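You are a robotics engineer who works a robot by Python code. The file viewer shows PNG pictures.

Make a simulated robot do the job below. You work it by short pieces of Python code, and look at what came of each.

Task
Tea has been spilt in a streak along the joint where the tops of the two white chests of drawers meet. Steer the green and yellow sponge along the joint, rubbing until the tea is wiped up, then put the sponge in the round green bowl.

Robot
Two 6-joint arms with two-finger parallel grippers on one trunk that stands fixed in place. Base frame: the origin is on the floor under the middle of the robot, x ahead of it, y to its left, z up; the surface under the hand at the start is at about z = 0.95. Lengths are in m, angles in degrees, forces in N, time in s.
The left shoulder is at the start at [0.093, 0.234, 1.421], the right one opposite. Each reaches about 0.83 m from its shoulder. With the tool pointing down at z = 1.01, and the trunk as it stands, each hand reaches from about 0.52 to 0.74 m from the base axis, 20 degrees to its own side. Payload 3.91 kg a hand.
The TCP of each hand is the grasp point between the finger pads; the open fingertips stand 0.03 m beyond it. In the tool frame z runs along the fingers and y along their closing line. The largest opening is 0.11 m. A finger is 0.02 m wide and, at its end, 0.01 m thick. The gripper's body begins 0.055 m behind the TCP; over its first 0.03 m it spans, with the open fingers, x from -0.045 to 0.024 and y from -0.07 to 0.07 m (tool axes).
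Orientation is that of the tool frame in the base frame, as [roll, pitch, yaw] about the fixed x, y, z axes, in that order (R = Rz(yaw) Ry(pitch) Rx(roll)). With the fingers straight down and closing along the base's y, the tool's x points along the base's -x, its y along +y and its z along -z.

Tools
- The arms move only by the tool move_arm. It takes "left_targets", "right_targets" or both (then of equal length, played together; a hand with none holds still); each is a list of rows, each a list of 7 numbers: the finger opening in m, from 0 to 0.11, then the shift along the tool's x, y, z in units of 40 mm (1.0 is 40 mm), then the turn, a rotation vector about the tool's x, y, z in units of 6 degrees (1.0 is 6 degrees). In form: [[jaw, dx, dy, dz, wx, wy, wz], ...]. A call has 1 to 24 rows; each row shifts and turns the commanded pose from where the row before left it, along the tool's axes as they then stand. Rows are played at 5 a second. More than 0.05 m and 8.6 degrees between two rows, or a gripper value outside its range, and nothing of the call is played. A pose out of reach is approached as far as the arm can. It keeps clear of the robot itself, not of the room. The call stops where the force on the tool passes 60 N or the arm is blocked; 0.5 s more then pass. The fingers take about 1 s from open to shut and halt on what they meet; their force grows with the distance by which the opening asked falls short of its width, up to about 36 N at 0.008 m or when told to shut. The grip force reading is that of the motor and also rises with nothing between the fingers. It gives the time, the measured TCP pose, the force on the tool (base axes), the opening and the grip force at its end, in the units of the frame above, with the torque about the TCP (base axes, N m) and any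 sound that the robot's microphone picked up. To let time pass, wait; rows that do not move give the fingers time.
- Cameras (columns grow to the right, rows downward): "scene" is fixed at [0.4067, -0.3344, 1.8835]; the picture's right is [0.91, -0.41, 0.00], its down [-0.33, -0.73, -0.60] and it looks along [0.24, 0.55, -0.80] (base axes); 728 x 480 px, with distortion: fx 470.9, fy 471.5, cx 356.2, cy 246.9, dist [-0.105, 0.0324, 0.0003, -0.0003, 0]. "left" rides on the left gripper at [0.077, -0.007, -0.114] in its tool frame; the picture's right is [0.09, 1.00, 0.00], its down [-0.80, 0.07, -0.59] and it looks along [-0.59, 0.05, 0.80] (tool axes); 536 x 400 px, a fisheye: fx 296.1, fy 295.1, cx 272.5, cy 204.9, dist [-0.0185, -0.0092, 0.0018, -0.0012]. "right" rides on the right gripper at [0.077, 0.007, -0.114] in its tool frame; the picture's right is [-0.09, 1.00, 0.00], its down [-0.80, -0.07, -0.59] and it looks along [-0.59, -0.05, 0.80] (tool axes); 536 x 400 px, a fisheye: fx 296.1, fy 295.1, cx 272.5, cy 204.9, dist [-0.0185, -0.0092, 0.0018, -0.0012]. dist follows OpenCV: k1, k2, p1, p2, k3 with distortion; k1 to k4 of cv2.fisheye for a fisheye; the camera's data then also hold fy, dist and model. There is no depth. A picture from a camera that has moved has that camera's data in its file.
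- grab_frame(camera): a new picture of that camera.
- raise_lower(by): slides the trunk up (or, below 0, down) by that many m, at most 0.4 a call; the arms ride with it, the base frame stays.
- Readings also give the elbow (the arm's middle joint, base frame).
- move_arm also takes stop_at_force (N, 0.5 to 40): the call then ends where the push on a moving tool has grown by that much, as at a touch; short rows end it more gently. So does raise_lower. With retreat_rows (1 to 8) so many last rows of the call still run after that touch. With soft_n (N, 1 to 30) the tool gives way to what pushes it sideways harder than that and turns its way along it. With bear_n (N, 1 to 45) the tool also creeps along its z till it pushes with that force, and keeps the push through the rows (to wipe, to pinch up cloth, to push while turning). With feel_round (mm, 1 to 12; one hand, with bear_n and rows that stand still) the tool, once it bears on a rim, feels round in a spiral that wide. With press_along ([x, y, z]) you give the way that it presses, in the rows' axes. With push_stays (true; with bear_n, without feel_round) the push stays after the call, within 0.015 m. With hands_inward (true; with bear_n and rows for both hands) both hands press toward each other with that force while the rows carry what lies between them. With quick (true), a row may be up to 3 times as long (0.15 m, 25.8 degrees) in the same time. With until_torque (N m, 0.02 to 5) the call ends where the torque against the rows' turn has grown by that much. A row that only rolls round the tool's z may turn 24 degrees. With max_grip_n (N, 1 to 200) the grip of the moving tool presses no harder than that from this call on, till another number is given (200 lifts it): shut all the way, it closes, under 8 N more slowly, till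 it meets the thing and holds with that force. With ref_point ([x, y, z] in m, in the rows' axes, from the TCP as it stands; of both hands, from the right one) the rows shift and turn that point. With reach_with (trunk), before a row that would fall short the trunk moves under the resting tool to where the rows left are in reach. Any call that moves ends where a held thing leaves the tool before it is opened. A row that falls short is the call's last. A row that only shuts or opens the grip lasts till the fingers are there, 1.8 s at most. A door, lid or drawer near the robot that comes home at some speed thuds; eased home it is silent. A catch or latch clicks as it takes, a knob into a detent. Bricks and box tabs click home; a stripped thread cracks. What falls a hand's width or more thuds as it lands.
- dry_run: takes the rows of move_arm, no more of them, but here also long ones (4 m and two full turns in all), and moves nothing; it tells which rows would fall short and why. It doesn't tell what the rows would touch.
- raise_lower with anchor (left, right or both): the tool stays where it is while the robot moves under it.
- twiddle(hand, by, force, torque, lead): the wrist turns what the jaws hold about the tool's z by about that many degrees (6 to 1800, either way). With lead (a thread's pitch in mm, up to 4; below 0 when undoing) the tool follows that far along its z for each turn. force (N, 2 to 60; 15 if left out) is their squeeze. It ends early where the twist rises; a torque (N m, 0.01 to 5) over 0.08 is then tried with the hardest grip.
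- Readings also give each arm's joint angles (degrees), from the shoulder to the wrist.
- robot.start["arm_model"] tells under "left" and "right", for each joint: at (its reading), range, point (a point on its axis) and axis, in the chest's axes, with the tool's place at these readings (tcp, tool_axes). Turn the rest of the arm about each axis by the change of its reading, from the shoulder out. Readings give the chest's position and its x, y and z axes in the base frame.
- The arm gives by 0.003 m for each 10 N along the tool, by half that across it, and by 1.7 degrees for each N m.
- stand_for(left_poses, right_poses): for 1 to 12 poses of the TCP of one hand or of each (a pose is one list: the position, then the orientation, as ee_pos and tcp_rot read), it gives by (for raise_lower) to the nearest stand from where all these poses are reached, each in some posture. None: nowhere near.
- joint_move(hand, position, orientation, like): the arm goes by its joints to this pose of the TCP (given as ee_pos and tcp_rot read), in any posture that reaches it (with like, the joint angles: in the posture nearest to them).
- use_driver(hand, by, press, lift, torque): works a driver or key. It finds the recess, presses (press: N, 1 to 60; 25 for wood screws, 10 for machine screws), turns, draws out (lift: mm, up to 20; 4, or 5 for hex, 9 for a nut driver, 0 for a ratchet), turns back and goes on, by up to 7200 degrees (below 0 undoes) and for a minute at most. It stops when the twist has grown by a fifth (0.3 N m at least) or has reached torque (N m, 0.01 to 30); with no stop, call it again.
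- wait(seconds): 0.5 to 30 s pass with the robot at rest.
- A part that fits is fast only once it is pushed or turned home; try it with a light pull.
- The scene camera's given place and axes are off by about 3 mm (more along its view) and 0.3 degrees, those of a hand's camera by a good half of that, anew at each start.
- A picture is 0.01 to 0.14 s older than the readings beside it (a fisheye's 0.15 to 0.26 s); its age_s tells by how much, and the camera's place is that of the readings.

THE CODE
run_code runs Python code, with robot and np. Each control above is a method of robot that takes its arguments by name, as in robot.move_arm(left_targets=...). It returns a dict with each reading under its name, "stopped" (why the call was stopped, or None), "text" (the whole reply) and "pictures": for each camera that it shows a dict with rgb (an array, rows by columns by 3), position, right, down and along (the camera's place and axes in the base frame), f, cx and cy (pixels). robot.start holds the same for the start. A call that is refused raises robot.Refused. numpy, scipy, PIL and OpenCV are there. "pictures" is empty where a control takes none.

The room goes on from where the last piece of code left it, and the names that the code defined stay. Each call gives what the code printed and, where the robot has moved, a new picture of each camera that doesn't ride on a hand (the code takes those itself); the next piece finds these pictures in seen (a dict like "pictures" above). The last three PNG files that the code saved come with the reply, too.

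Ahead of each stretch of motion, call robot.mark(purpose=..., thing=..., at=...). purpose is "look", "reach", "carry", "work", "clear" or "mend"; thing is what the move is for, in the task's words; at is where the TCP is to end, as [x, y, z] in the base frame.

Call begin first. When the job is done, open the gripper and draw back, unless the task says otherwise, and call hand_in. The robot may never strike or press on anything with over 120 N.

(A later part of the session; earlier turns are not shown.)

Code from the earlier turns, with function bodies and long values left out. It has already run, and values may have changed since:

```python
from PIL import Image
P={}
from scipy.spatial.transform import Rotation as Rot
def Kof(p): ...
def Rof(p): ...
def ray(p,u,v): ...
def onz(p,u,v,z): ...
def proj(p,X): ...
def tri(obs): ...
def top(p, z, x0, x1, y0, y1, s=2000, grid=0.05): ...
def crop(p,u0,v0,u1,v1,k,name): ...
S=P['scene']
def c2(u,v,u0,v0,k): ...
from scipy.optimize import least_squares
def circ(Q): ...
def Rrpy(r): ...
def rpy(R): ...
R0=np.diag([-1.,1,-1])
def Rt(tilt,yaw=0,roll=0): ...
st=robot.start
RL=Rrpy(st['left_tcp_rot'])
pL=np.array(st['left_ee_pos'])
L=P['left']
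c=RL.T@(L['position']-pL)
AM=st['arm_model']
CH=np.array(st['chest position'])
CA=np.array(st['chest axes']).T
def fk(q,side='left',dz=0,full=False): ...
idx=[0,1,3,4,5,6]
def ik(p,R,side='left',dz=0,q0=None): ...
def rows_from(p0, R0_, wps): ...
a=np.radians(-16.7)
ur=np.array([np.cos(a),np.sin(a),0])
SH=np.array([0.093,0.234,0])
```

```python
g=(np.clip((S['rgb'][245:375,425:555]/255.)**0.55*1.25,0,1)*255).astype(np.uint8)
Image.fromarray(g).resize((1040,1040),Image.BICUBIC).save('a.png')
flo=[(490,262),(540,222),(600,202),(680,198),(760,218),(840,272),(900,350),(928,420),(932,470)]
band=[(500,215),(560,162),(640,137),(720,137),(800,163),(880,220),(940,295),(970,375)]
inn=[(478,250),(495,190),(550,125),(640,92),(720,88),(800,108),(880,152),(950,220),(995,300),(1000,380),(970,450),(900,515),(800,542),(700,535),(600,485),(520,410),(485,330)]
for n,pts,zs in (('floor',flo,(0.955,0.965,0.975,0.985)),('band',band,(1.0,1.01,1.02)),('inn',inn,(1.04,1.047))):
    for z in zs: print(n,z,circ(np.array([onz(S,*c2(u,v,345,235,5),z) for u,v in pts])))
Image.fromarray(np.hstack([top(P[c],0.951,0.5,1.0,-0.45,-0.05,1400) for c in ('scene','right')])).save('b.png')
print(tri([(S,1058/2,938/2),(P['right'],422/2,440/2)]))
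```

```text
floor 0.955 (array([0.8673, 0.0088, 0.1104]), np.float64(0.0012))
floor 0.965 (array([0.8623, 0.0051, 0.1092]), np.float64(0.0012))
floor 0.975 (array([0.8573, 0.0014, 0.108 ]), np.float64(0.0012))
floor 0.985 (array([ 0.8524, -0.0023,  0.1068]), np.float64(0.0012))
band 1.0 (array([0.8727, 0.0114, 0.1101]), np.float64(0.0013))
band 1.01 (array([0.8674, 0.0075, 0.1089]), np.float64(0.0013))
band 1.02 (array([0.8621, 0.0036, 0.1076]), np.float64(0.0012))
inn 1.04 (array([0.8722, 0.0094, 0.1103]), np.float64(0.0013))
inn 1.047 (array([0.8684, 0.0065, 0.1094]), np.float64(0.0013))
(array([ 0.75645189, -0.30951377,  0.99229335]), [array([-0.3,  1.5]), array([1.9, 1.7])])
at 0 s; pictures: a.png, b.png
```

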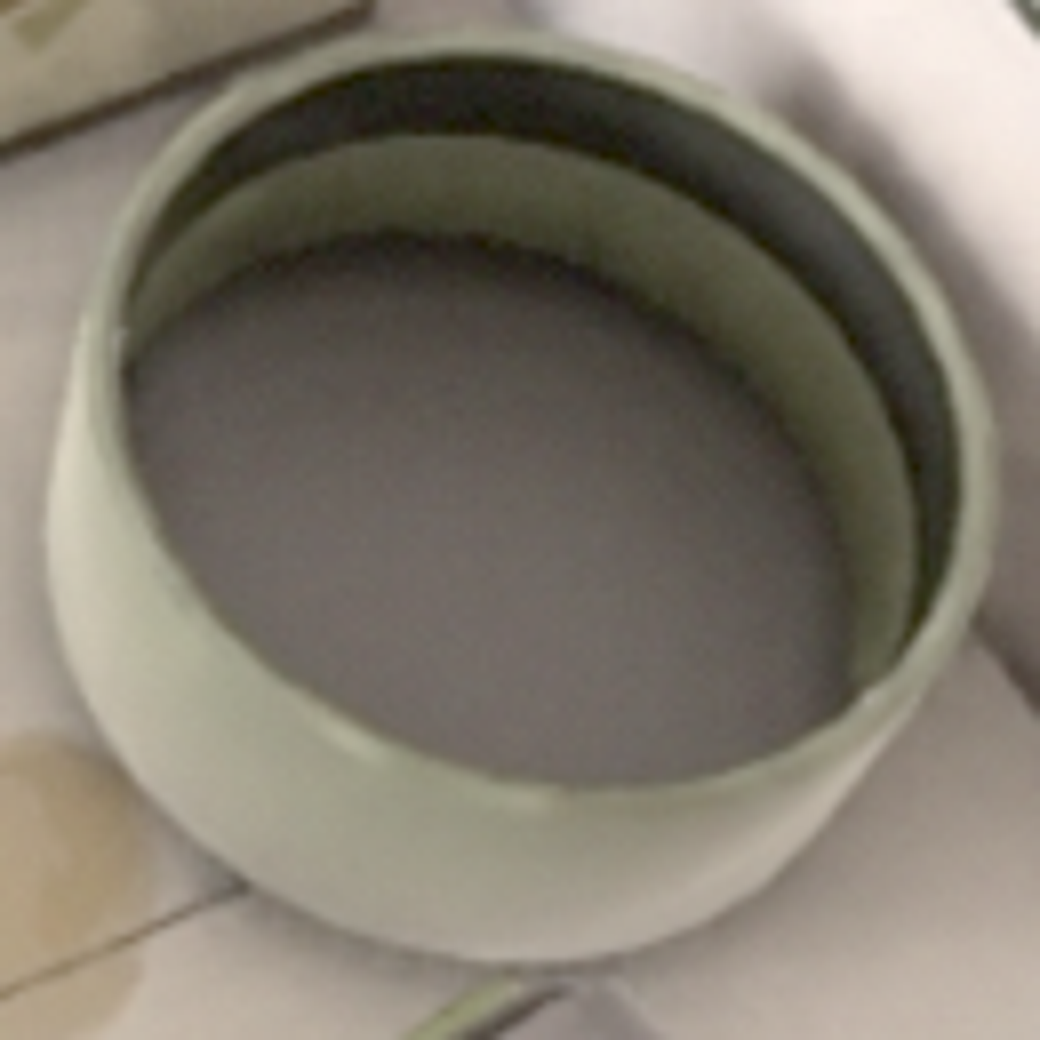

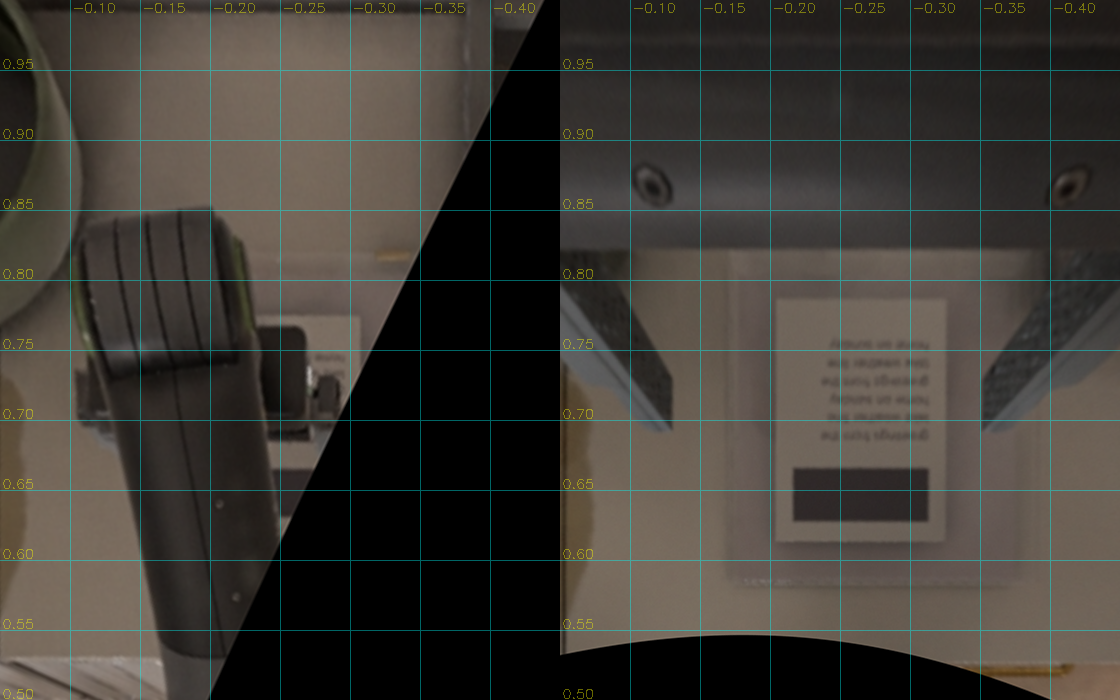

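```python
from scipy.spatial.transform import Slerp
from scipy.interpolate import PchipInterpolator, CubicSpline
def pose(o,side='left'): return np.array(o[side+'_ee_pos'],float),Rrpy(o[side+'_tcp_rot'])
def ease(n,ramp=0.3):
    t=np.linspace(0,1,2001);v=np.minimum(1,np.minimum(t,1-t)/ramp+0.05);s=np.cumsum(v);s=(s-s[0])/(s[-1]-s[0])
    return np.interp(np.arange(1,n+1)/n,t,s)
def line(p0,Ra,p1,Rb,n,j0,j1=None):
    j1=j0 if j1 is None else j1
    sl=Slerp([0,1],Rot.from_matrix([Ra,Rb]))
    return [(np.array(p0)+(np.array(p1)-p0)*s,sl(min(1,s)).as_matrix(),j0+(j1-j0)*s) for s in ease(n)]
def show(o):
    for k in ('stopped','time_s','left_ee_pos','left_tcp_rot','left_force','left_torque','left_grip_width','left_finger_force','left_joint angles','left_elbow','right_ee_pos','chest position'): print(k,o.get(k))
    for l in o['text'].split('\n'):
        if not l.startswith(('left_','right_','time_s','chest','trunk')): print('>>',l)
def grab(c):
    return robot.grab_frame(camera=c)['pictures'][c]
def save(p,name,k=2):
    im=Image.fromarray(p['rgb']);im.resize((im.width*k,im.height*k),Image.LANCZOS).save(name)
DZ=-0.16
for n,p,R in [('grasp',[0.577,0.625,0.987],Rt(40)),('w0',[0.55,-0.01,0.987],Rt(40)),('w1',[0.55,-0.05,0.987],Rt(40)),('w2',[0.68,-0.05,0.987],Rt(40)),('over',SH+0.745*ur+[0,0,1.10],Rt(40,-16.7)),('rel',SH+0.738*ur+[0,0,1.025],Rt(35,-16.7))]:
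    q,e=ik(np.array(p),R,dz=DZ);print(n,q,e,np.round(fk(q,dz=DZ,full=True)[2][3],3))
pR,RR=pose(st,'right')
print(ik(np.array([0.63,-0.26,1.26]),Rt(30),'right'),ik(np.array([0.545,0.622,1.21]),Rt(40)))
lt=rows_from(pL,RL,line(pL,RL,[0.545,0.622,1.21],Rt(40),13,0.11,0.11))
rt=rows_from(pR,RR,line(pR,RR,[0.63,-0.26,1.26],Rt(35),13,0.11))
print(max(np.linalg.norm(r[1:4]) for r in lt)*.04)
print(robot.dry_run(left_targets=lt,right_targets=rt)['text'])
```

```text
grasp [ 17.9  61.7   0.   69.   69.1 -58.2 -16.5] 0.0 [0.179 0.538 1.108]
w0 [ 30.4 -23.    0.   98.5 -19.4 -91.8   3.5] 79.1 [0.248 0.085 0.983]
w1 [ 35.4 -23.    0.   90.8 -17.9 -91.1   7.6] 102.6 [0.269 0.081 0.998]
w2 [ 48.5 -23.    0.   64.6 -26.2 -75.2  21.9] 11.4 [0.316 0.069 1.045]
over [ 74.   -3.1   0.   38.4   7.2 -68.7   3.3] 0.0 [0.424 0.148 1.171]
rel [ 72.3  -4.1   0.   29.    6.8 -62.8   2.4] 0.0 [0.42  0.145 1.161]
(array([  45.3,   19. ,    0. ,  100.6,   18.6, -114.2,   13.9]), 0.0) (array([ 11.2,  73.3,   0. ,  79.8,  77.3, -58.1,  -8.2]), 0.0)
0.043408637748693205
every row is in reach
at 0 s; pictures: scene
```

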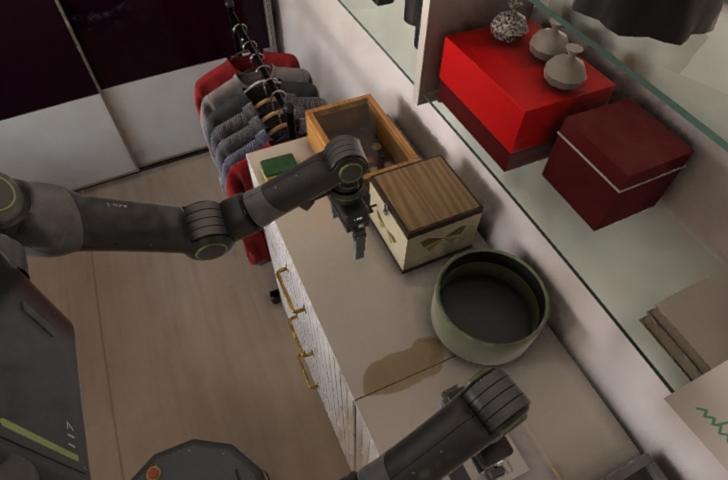

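```python
m=AM['left']
def rotm(a,d):
    a=np.array(a)/np.linalg.norm(a);K=np.array([[0,-a[2],a[1]],[a[2],0,-a[0]],[-a[1],a[0],0]]);t=np.radians(d);return np.eye(3)+np.sin(t)*K+(1-np.cos(t))*K@K
def wrist(x):
    w=np.array(m['point'][5])
    for i,q in zip((3,1,0),x[::-1]):
        p=np.array(m['point'][i]);w=p+rotm(m['axis'][i],q-m['at'][i])@(w-p)
    return CA@w+CH
def ikw(w,dz):
    r=least_squares(lambda x:(wrist(x)+[0,0,dz]-w)*1000,[50,-10,60],bounds=([-60,-70,7],[170,140,144]));return r.x,np.linalg.norm(r.fun)
for dz in (0,-0.08,-0.16):
    print('dz',dz)
    for x in (0.68,0.64,0.60,0.56,0.52,0.48,0.44):
        s=f'{x}: '
        for y in (0.12,0.09,0.06,0.03,0,-0.03,-0.06):
            q,e=ikw(np.array([x,y,1.14]),dz);s+=(f'({q[1]:4.0f},{q[2]:3.0f})' if e<1 else '(  ----  )')+' '
        print(s)
```

```text
dz 0
0.68: (  ----  ) (  ----  ) (  ----  ) (  ----  ) (  ----  ) (  ----  ) (  ----  ) 
0.64: (  -3, 34) (  -5, 29) (  -8, 20) (  ----  ) (  ----  ) (  ----  ) (  ----  ) 
0.6: (  -5, 53) (  -8, 50) ( -11, 46) ( -13, 41) ( -15, 34) ( -17, 23) (  ----  ) 
0.56: (  -7, 67) ( -11, 64) ( -14, 61) ( -16, 57) ( -19, 52) ( -21, 46) ( -22, 38) 
0.52: ( -10, 77) ( -14, 75) ( -17, 72) ( -20, 69) ( -23, 65) ( -25, 60) ( -27, 54) 
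0.48: ( -13, 87) ( -17, 85) ( -21, 82) ( -24, 78) ( -27, 75) ( -30, 70) ( -32, 65) 
0.44: ( -17, 95) ( -21, 93) ( -26, 90) ( -29, 87) ( -32, 83) ( -35, 79) ( -37, 74) 
dz -0.08
0.68: (  -1, 30) (  -3, 24) (  -6,  7) (  ----  ) (  ----  ) (  ----  ) (  ----  ) 
0.64: (  -3, 52) (  -6, 49) (  -8, 45) ( -11, 40) ( -13, 33) ( -15, 20) (  ----  ) 
0.6: (  -5, 67) (  -8, 64) ( -11, 61) ( -14, 57) ( -16, 52) ( -18, 46) ( -20, 39) 
0.56: (  -8, 79) ( -11, 76) ( -14, 74) ( -17, 70) ( -20, 66) ( -23, 61) ( -25, 55) 
0.52: ( -11, 89) ( -15, 86) ( -18, 84) ( -22, 81) ( -25, 77) ( -27, 72) ( -30, 67) 
0.48: ( -14, 98) ( -19, 95) ( -23, 93) ( -27, 90) ( -31, 86) ( -33, 82) ( -36, 77) 
0.44: ( -19,106) ( -24,104) ( -29,101) ( -34, 98) ( -38, 94) ( -41, 90) ( -43, 85) 
dz -0.16
0.68: (   0, 45) (  -3, 41) (  -5, 36) (  -7, 29) (  -9, 16) (  ----  ) (  ----  ) 
0.64: (  -2, 62) (  -5, 59) (  -8, 56) ( -10, 52) ( -13, 47) ( -15, 40) ( -17, 30) 
0.6: (  -4, 75) (  -7, 73) ( -11, 70) ( -14, 66) ( -16, 62) ( -19, 57) ( -21, 51) 
0.56: (  -7, 86) ( -11, 84) ( -14, 81) ( -18, 78) ( -21, 74) ( -23, 70) ( -25, 65) 
0.52: ( -10, 96) ( -15, 94) ( -19, 91) ( -22, 88) ( -26, 85) ( -29, 80) ( -31, 75) 
0.48: ( -14,105) ( -19,103) ( -24,100) ( -28, 97) ( -32, 93) ( -35, 89) ( -38, 85) 
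0.44: ( -19,113) ( -25,111) ( -31,108) ( -36,105) ( -41,101) ( -44, 97) ( -47, 92)
at 0 s; pictures: none, as the robot has not moved
```

```python
print(ik(np.array([0.58,0.625,0.987]),Rt(35)))
pre=np.array([0.553,0.621,1.06])
lt=rows_from(pL,RL,line(pL,RL,pre,Rt(35),13,0.11,0.10))
d=robot.dry_run(left_targets=lt)['text'];print(d)
if d.startswith('every'):
    robot.mark(purpose='reach',thing='green and yellow sponge',at=[0.58,0.622,0.988])
    o=robot.move_arm(left_targets=lt);show(o)
    import time;time.sleep(0.3)
    L1=grab('left');S1=grab('scene');save(L1,'a.png');crop(S1,215,105,335,225,8,'b.png')
```

```text
(array([ 24.3,  46.8,   0. ,  42. ,  64.8, -49.3, -37.3]), 0.0)
every row is in reach
stopped None
time_s 3.7
left_ee_pos [0.5535, 0.6222, 1.0598]
left_tcp_rot [179.9, 34.7, -180.0]
left_force [-1.2, 0.2, -0.3]
left_torque [0.01, -0.04, 0.06]
left_grip_width 0.1009
left_finger_force 0.1
left_joint angles [14.1, 56.2, 0.0, 65.5, 65.7, -56.4, -20.3]
left_elbow [0.1665, 0.522, 1.2358]
right_ee_pos [0.6406, -0.2335, 1.1179]
chest position [0.0055, 0.0027, 1.416]
>> left joints allow a turn about the tool's z of: [150.0, -190.0]
at 4 s; pictures: scene, a.png, b.png
```

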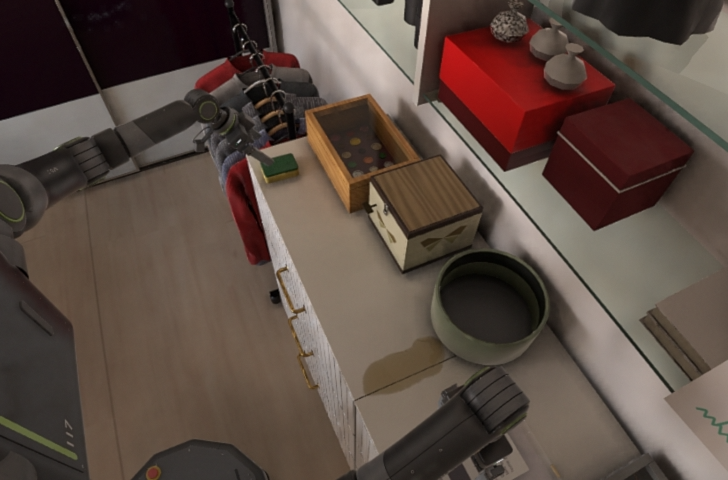

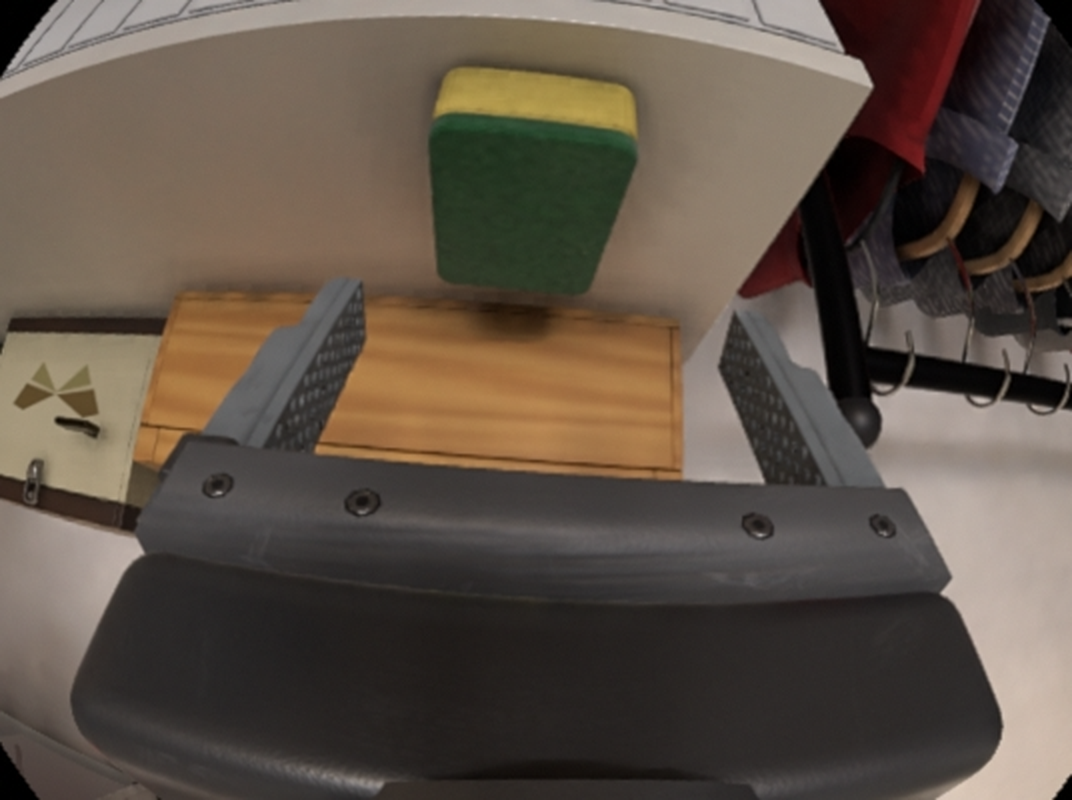

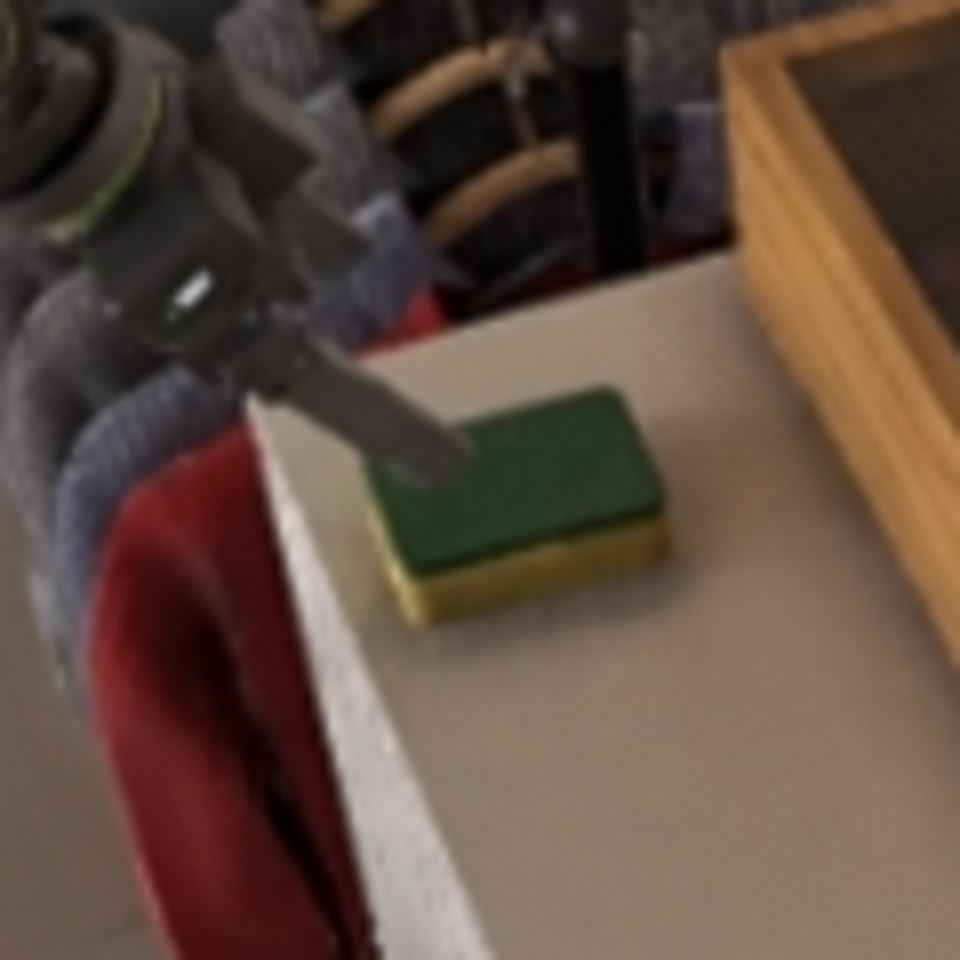

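```python
h=lambda u,v:((u+.5)/2-.5,(v+.5)/2-.5)
print('bottom rear',[np.round(onz(L1,*h(u,v),0.951),4) for u,v in [(460,67),(540,73),(620,84)]])
print('table edge',[np.round(onz(L1,*h(u,v),0.951),4) for u,v in [(871,86),(540,16),(200,43)]])
print('corner',tri([(L1,*h(871,86)),(S,*c2(108,292,235,125,10))]))
Image.fromarray(np.hstack([top(L1,z,0.51,0.69,0.56,0.68,4000,0.02) for z in (0.951,0.982)]+[top(S1,0.982,0.51,0.69,0.56,0.68,4000,0.02)])).save('a.png')
crop(L1,200,20,335,160,7,'b.png')
```

```text
bottom rear [array([0.5509, 0.5871, 0.951 ]), array([0.5518, 0.6136, 0.951 ]), array([0.553 , 0.6404, 0.951 ])]
table edge [array([0.5289, 0.7246, 0.951 ]), array([0.5278, 0.6121, 0.951 ]), array([0.5314, 0.495 , 0.951 ])]
corner (array([0.52846715, 0.7242802 , 0.96059181]), [array([3.8, 8.4]), array([-0.4,  2.1])])
at 4 s; pictures: a.png, b.png
```

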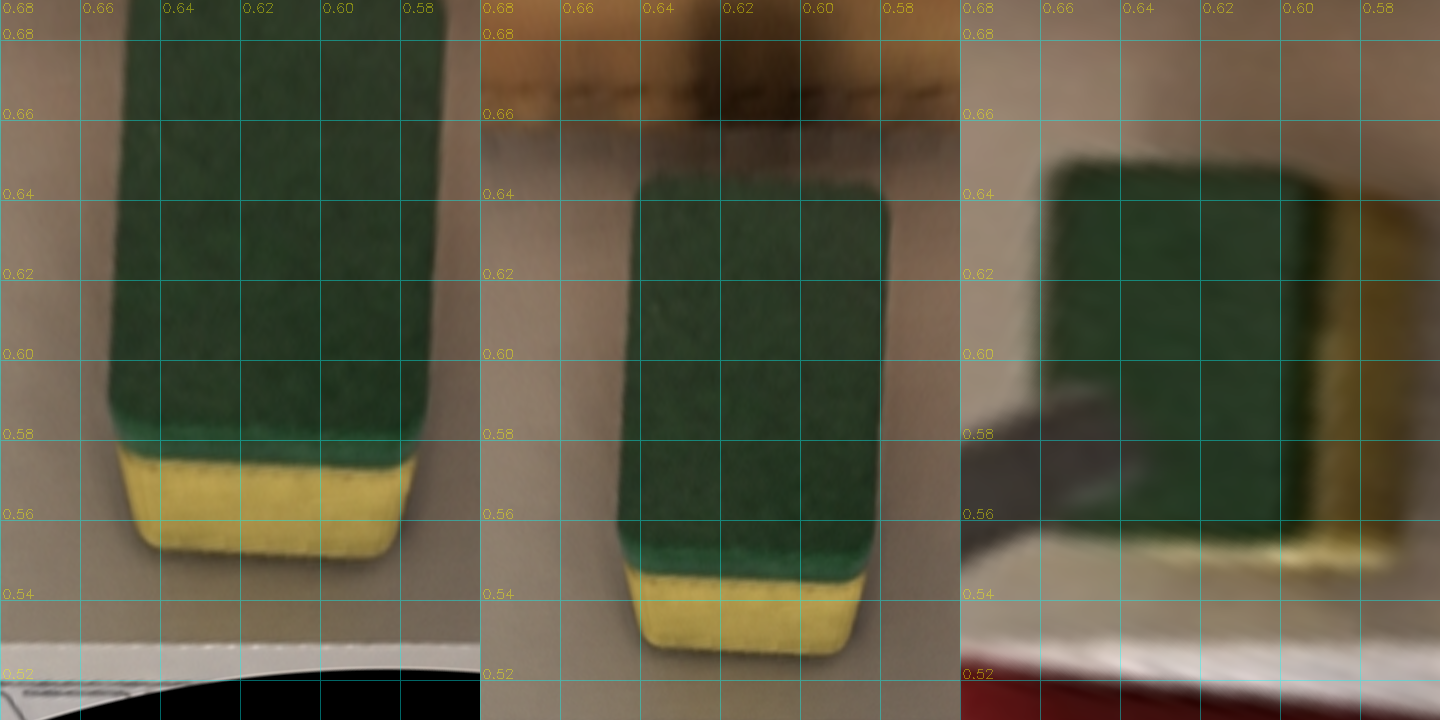

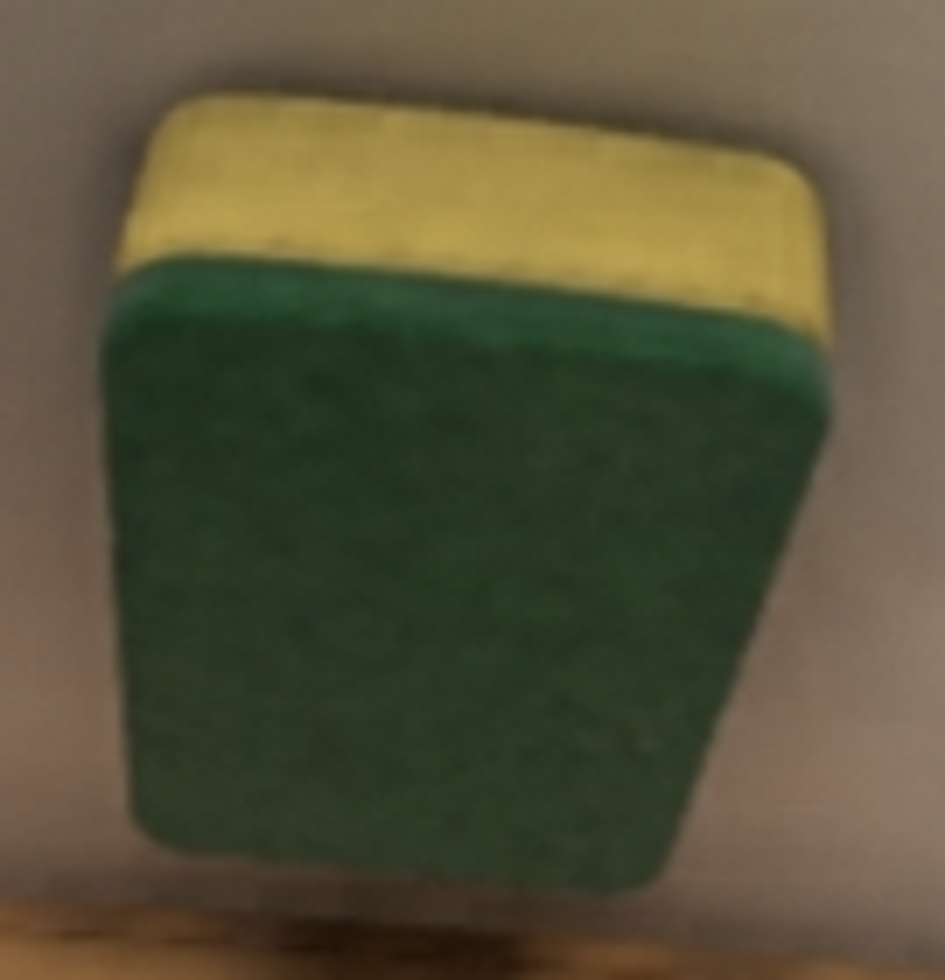

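```python
G=np.array([0.574,0.6125,0.9885]);RG=Rt(35,-2.6)
lt=rows_from(pre,Rt(35),line(pre,Rt(35),G,RG,6,0.10,0.09))
lt.append([0.0,0,0,0,0,0,0])
robot.mark(purpose='reach',thing='green and yellow sponge',at=G.tolist())
o=robot.move_arm(left_targets=lt,max_grip_n=28);show(o)
time.sleep(0.3)
L2=grab('left');S2=grab('scene');save(L2,'a.png');crop(S2,215,105,335,225,8,'b.png')
```

```text
stopped None
time_s 8.4
left_ee_pos [0.5745, 0.6141, 0.9928]
left_tcp_rot [179.7, 35.0, 177.1]
left_force [-0.8, 0.2, 5.3]
left_torque [0.0, -0.05, -0.01]
left_grip_width 0.0213
left_finger_force 18.6
left_joint angles [20.3, 47.8, 0.0, 50.0, 64.7, -51.0, -34.8]
left_elbow [0.2041, 0.4848, 1.205]
right_ee_pos [0.6406, -0.2336, 1.1178]
chest position [0.0052, 0.0016, 1.4161]
>> left joints allow a turn about the tool's z of: [130.0, -200.0]
at 8 s; pictures: scene, a.png, b.png
```

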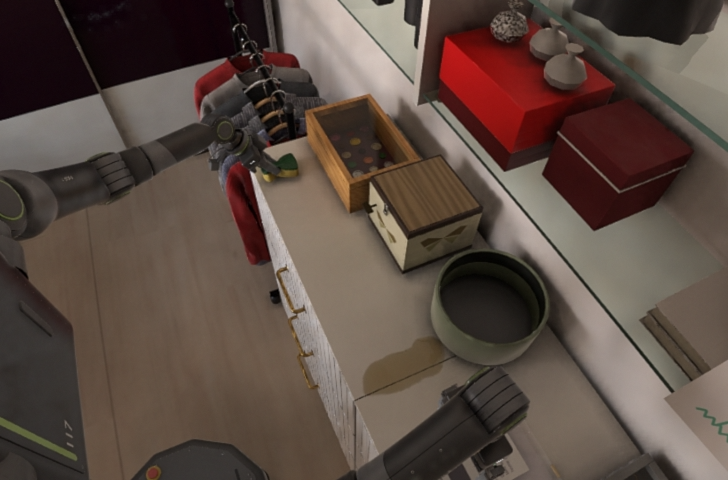

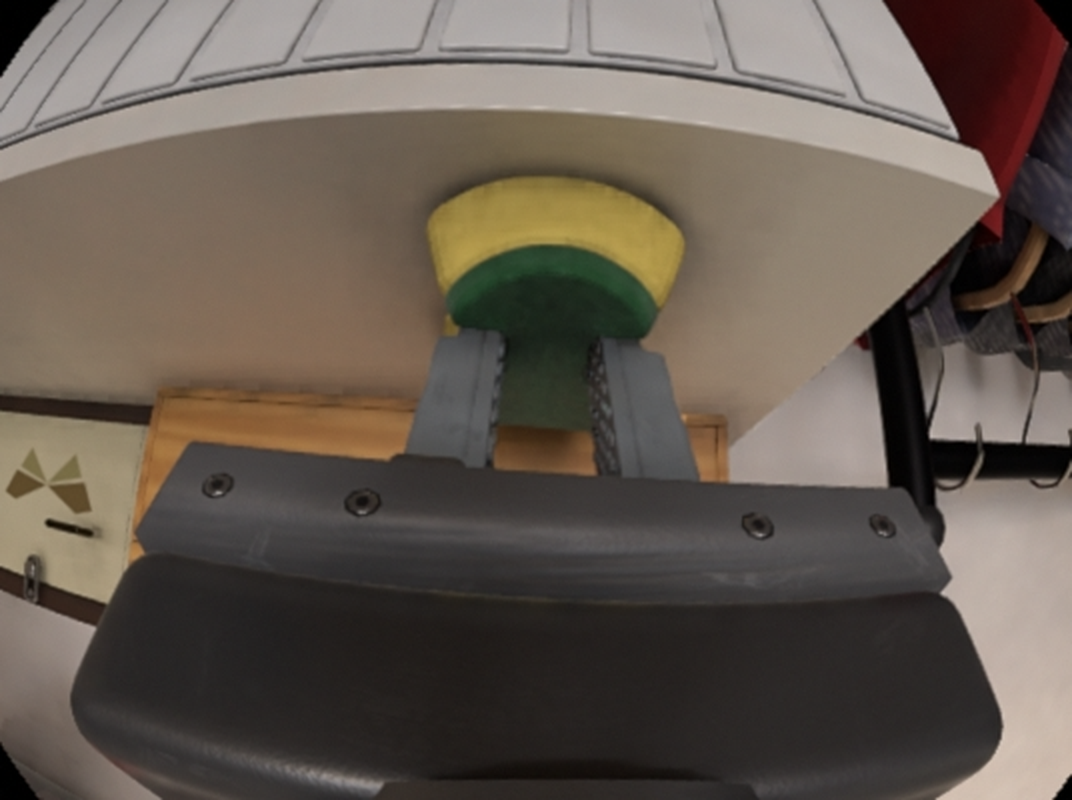

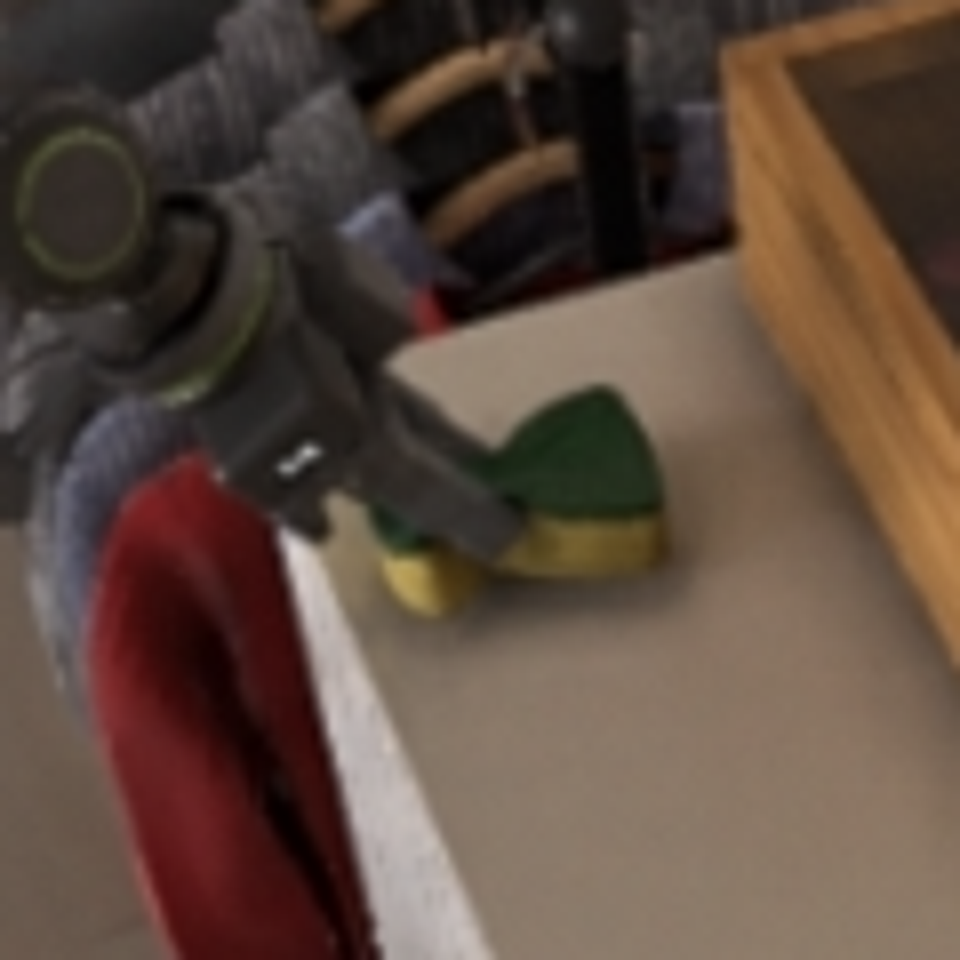

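```python
o=robot.move_arm(left_targets=[[0.037,0,0,0,0,0,0]]);show(o)
time.sleep(0.3)
L2=grab('left');S2=grab('scene');save(L2,'a.png');crop(S2,215,105,335,225,8,'b.png')
```

```text
stopped None
time_s 9.6
left_ee_pos [0.5745, 0.6142, 0.9928]
left_tcp_rot [179.7, 35.2, 177.0]
left_force [0.4, 0.0, 1.3]
left_torque [-0.02, -0.03, 0.0]
left_grip_width 0.0389
left_finger_force 7.1
left_joint angles [20.1, 47.9, 0.0, 50.3, 64.9, -51.1, -34.7]
left_elbow [0.2078, 0.4879, 1.204]
right_ee_pos [0.6409, -0.2333, 1.1178]
chest position [0.0068, 0.0018, 1.4157]
>> left joints allow a turn about the tool's z of: [130.0, -200.0]
at 10 s; pictures: scene, a.png, b.png
```

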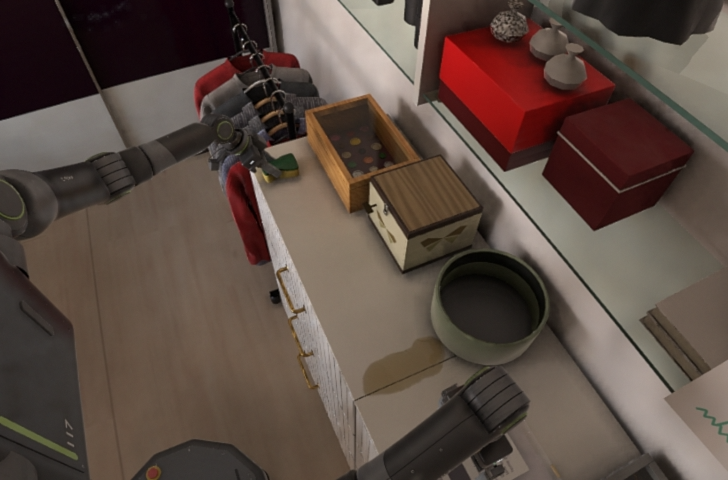

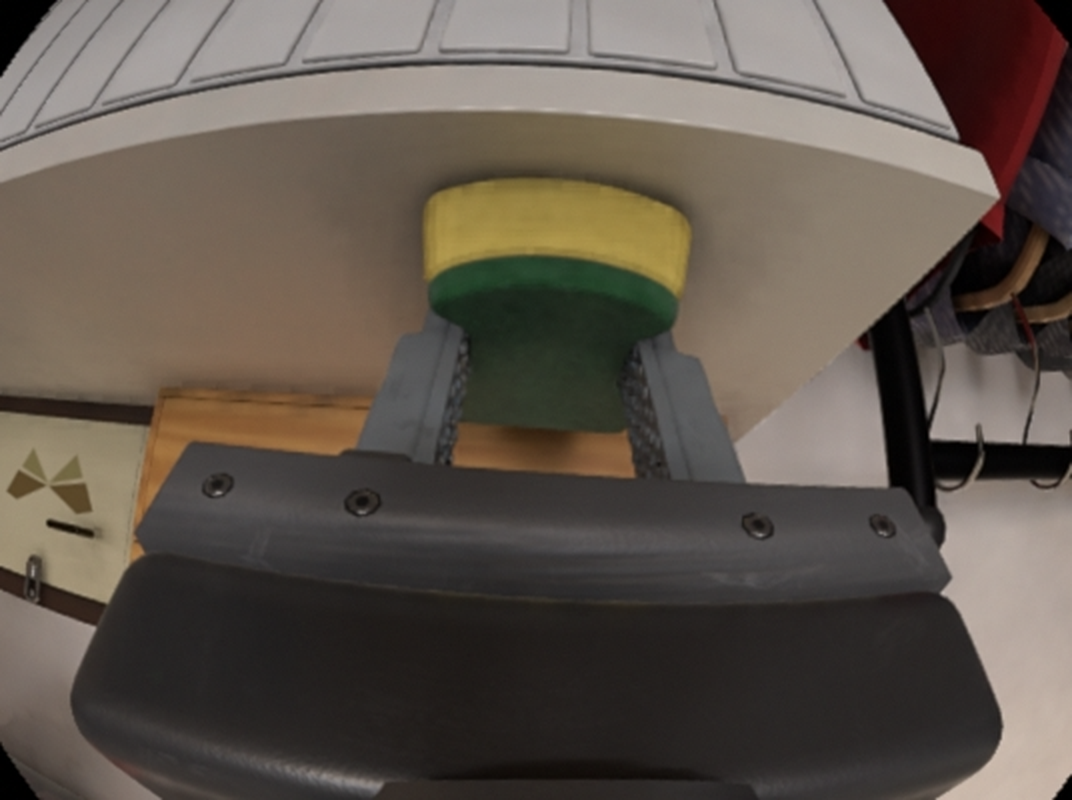

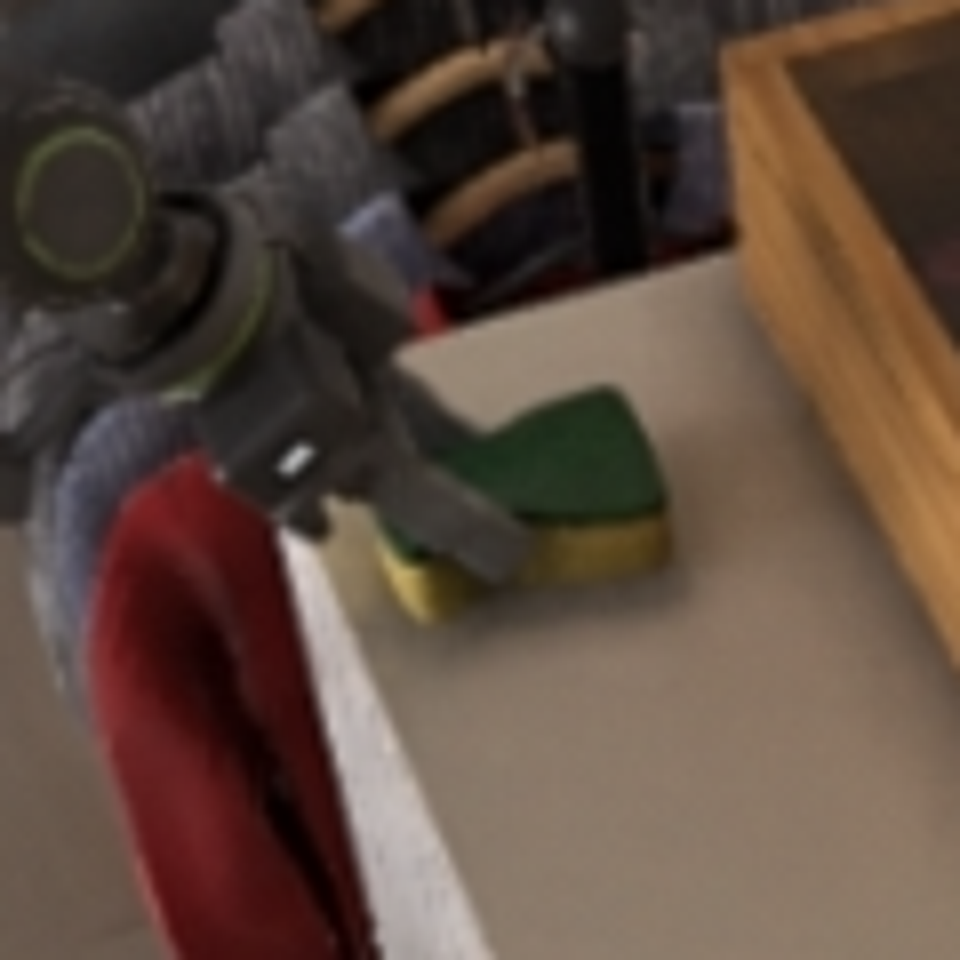

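```python
JAW=0.034
def tcp_for(cx,cy,yaw,z): 
    a=np.radians(yaw);return np.array([cx-0.024*np.cos(a),cy-0.024*np.sin(a),z])
p0,Rc=pose(o)
p1=tcp_for(0.555,-0.031,-78,0.996);R1=Rt(35,-78)
n=22;sl=Slerp([0,1],Rot.from_matrix([Rc,R1]))
s=np.r_[0,ease(20,0.28),1]
zz=np.interp(np.arange(1,n+1),[0,1,2,4,16,19,21,22],[p0[2],p0[2]+0.012,p0[2]+0.028,1.04,1.04,1.027,1.006,0.996])
wps=[]
for si,z in zip(s,zz):
    p=p0+(p1-p0)*si;p[0]+=0.025*np.sin(np.pi*si);p[2]=z;wps.append((p,sl(min(si,1)).as_matrix(),JAW))
lt=rows_from(p0,Rc,wps)
print(max(np.linalg.norm(r[1:4]) for r in lt)*.04,max(np.linalg.norm(r[4:]) for r in lt)*6)
q=o['left_joint angles']
for p,R,_ in wps[::3]:
    q,e=ik(p,R,q0=q);print(np.round(p,3),q,e)
for c in [(0.67,-0.031,-78),(0.68,-0.03,-60),(0.69,-0.03,-40),(0.70,-0.025,-15),(0.702,-0.015,0),(0.70,-0.045,-10)]:
    q,e=ik(tcp_for(*c,0.99),Rt(35,c[2]),q0=q);print(c,q,e)
d=robot.dry_run(left_targets=lt)['text'];print(d)
if d.startswith('every'):
    robot.mark(purpose='carry',thing='green and yellow sponge',at=p1.tolist())
    o=robot.move_arm(left_targets=lt);show(o)
    time.sleep(0.3)
    L3=grab('left');Rr=grab('right');save(L3,'a.png');save(Rr,'b.png')
```

```text
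0.04191717027350763 5.029644744272773
[0.574 0.614 1.005] [ 20.9  48.4   0.   50.1  64.9 -52.1 -34.5] 0.0
[0.578 0.574 1.04 ] [ 18.   49.7   0.   63.4  62.7 -57.7 -27.8] 0.0
[0.585 0.47  1.04 ] [ 17.   42.9   0.   76.2  57.3 -64.6 -28.3] 0.0
[0.588 0.345 1.04 ] [ 18.8  31.1   0.   85.4  50.  -74.6 -33.3] 0.0
[0.582 0.22  1.04 ] [ 21.5  16.3   0.   89.7  41.3 -84.6 -41.8] 0.0
[0.567 0.096 1.04 ] [ 24.4   0.1   0.   88.6  30.9 -92.1 -52.8] 0.0
[0.553 0.011 1.027] [ 26.2 -10.5   0.   82.2  23.6 -92.2 -61.8] 0.0
[ 0.55  -0.008  0.996] [ 25.9 -12.2   0.   76.   22.4 -87.3 -66. ] 0.0
(0.67, -0.031, -78) [ 52.1  -4.6   0.   30.8  36.1 -67.4 -73.1] 0.0
(0.68, -0.03, -60) [ 44.3  -7.5   0.   45.1  25.1 -64.  -51.6] 0.0
(0.69, -0.03, -40) [ 40.2 -11.8   0.   51.8   9.5 -59.  -27.7] 0.0
(0.7, -0.025, -15) [ 40.  -17.    0.   50.8 -13.4 -55.2   5.8] 0.0
(0.702, -0.015, 0) [ 41.8 -19.    0.   47.1 -26.1 -56.2  27.1] 0.0
(0.7, -0.045, -10) [ 42.6 -19.4   0.   45.5 -20.2 -53.6  16.2] 0.0
every row is in reach
stopped None
time_s 15.1
left_ee_pos [0.5507, -0.0103, 0.9952]
left_tcp_rot [-180.0, 35.1, 102.4]
left_force [0.0, -1.7, 0.6]
left_torque [-0.06, 0.0, 0.04]
left_grip_width 0.0351
left_finger_force 7.3
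left_joint angles [25.1, -12.8, 0.0, 77.3, 21.8, -87.5, -65.8]
left_elbow [0.2363, 0.1487, 1.112]
right_ee_pos [0.6424, -0.2352, 1.1174]
chest position [0.0055, -0.0011, 1.4137]
>> left joints allow a turn about the tool's z of: [100.0, -230.0]
at 15 s; pictures: scene, a.png, b.png
```

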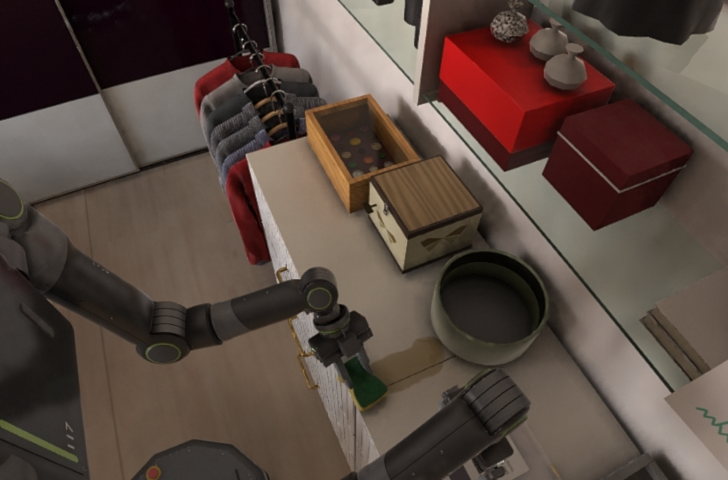

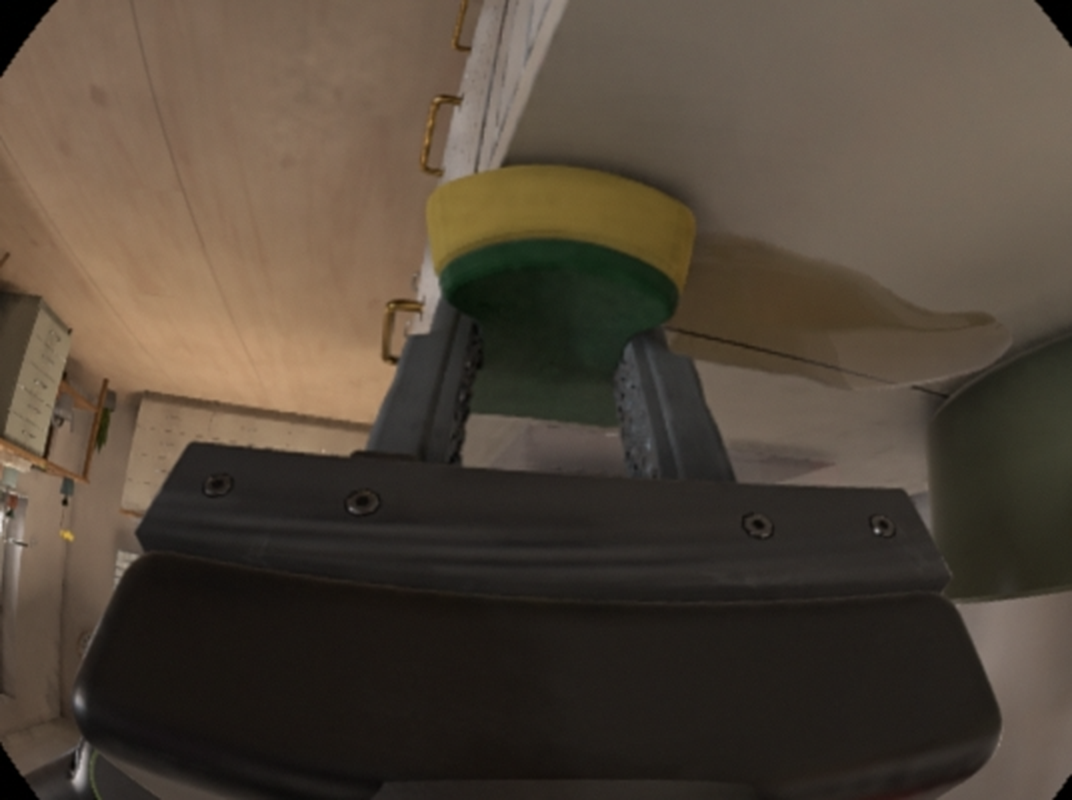

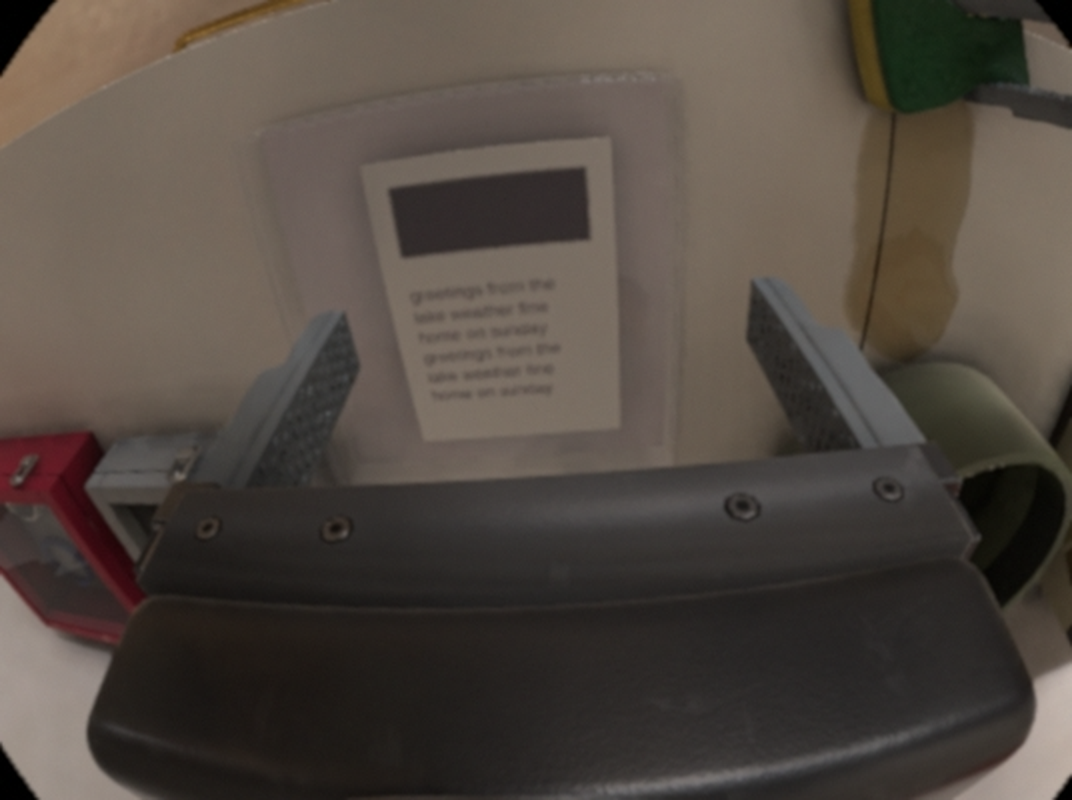

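```python
PA=[float(np.sin(np.radians(35))),0.0,float(np.cos(np.radians(35)))]
p0,Rc=pose(o)
p1=tcp_for(0.665,-0.032,-76,p0[2])
wps=[(p0,Rc,JAW)]*3+line(p0,Rc,p1,Rt(35,-76),11,JAW)
lt=rows_from(p0,Rc,wps)
d=robot.dry_run(left_targets=lt)['text'];print(d)
def look():
    global Lc,Rr,Sc
    time.sleep(0.25)
    Lc=grab('left');Rr=grab('right');Sc=grab('scene');save(Lc,'a.png')
    im=np.hstack([top(p,0.951,0.51,0.80,-0.11,0.06,2600) for p in (Sc,Rr,Lc)])
    Image.fromarray(np.clip(im*1.5,0,255).astype(np.uint8)).save('b.png')
if d.startswith('every'):
    robot.mark(purpose='work',thing='tea along the joint',at=[float(p1[0]),float(p1[1]),0.989])
    o=robot.move_arm(left_targets=lt,bear_n=5,press_along=PA);show(o);look()
```

```text
every row is in reach
stopped None
time_s 18.4
left_ee_pos [0.6584, -0.0074, 0.9898]
left_tcp_rot [-179.6, 35.2, 103.9]
left_force [-2.2, 0.2, 3.7]
left_torque [-0.05, 0.11, -0.07]
left_grip_width 0.0357
left_finger_force 8.0
left_joint angles [47.9, -5.3, 0.0, 39.3, 33.6, -70.3, -69.1]
left_elbow [0.3496, 0.1676, 1.1919]
right_ee_pos [0.6421, -0.2349, 1.1175]
chest position [0.0051, -0.0008, 1.4137]
>> left joints allow a turn about the tool's z of: [100.0, -240.0]
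at 18 s; pictures: scene, a.png, b.png
```

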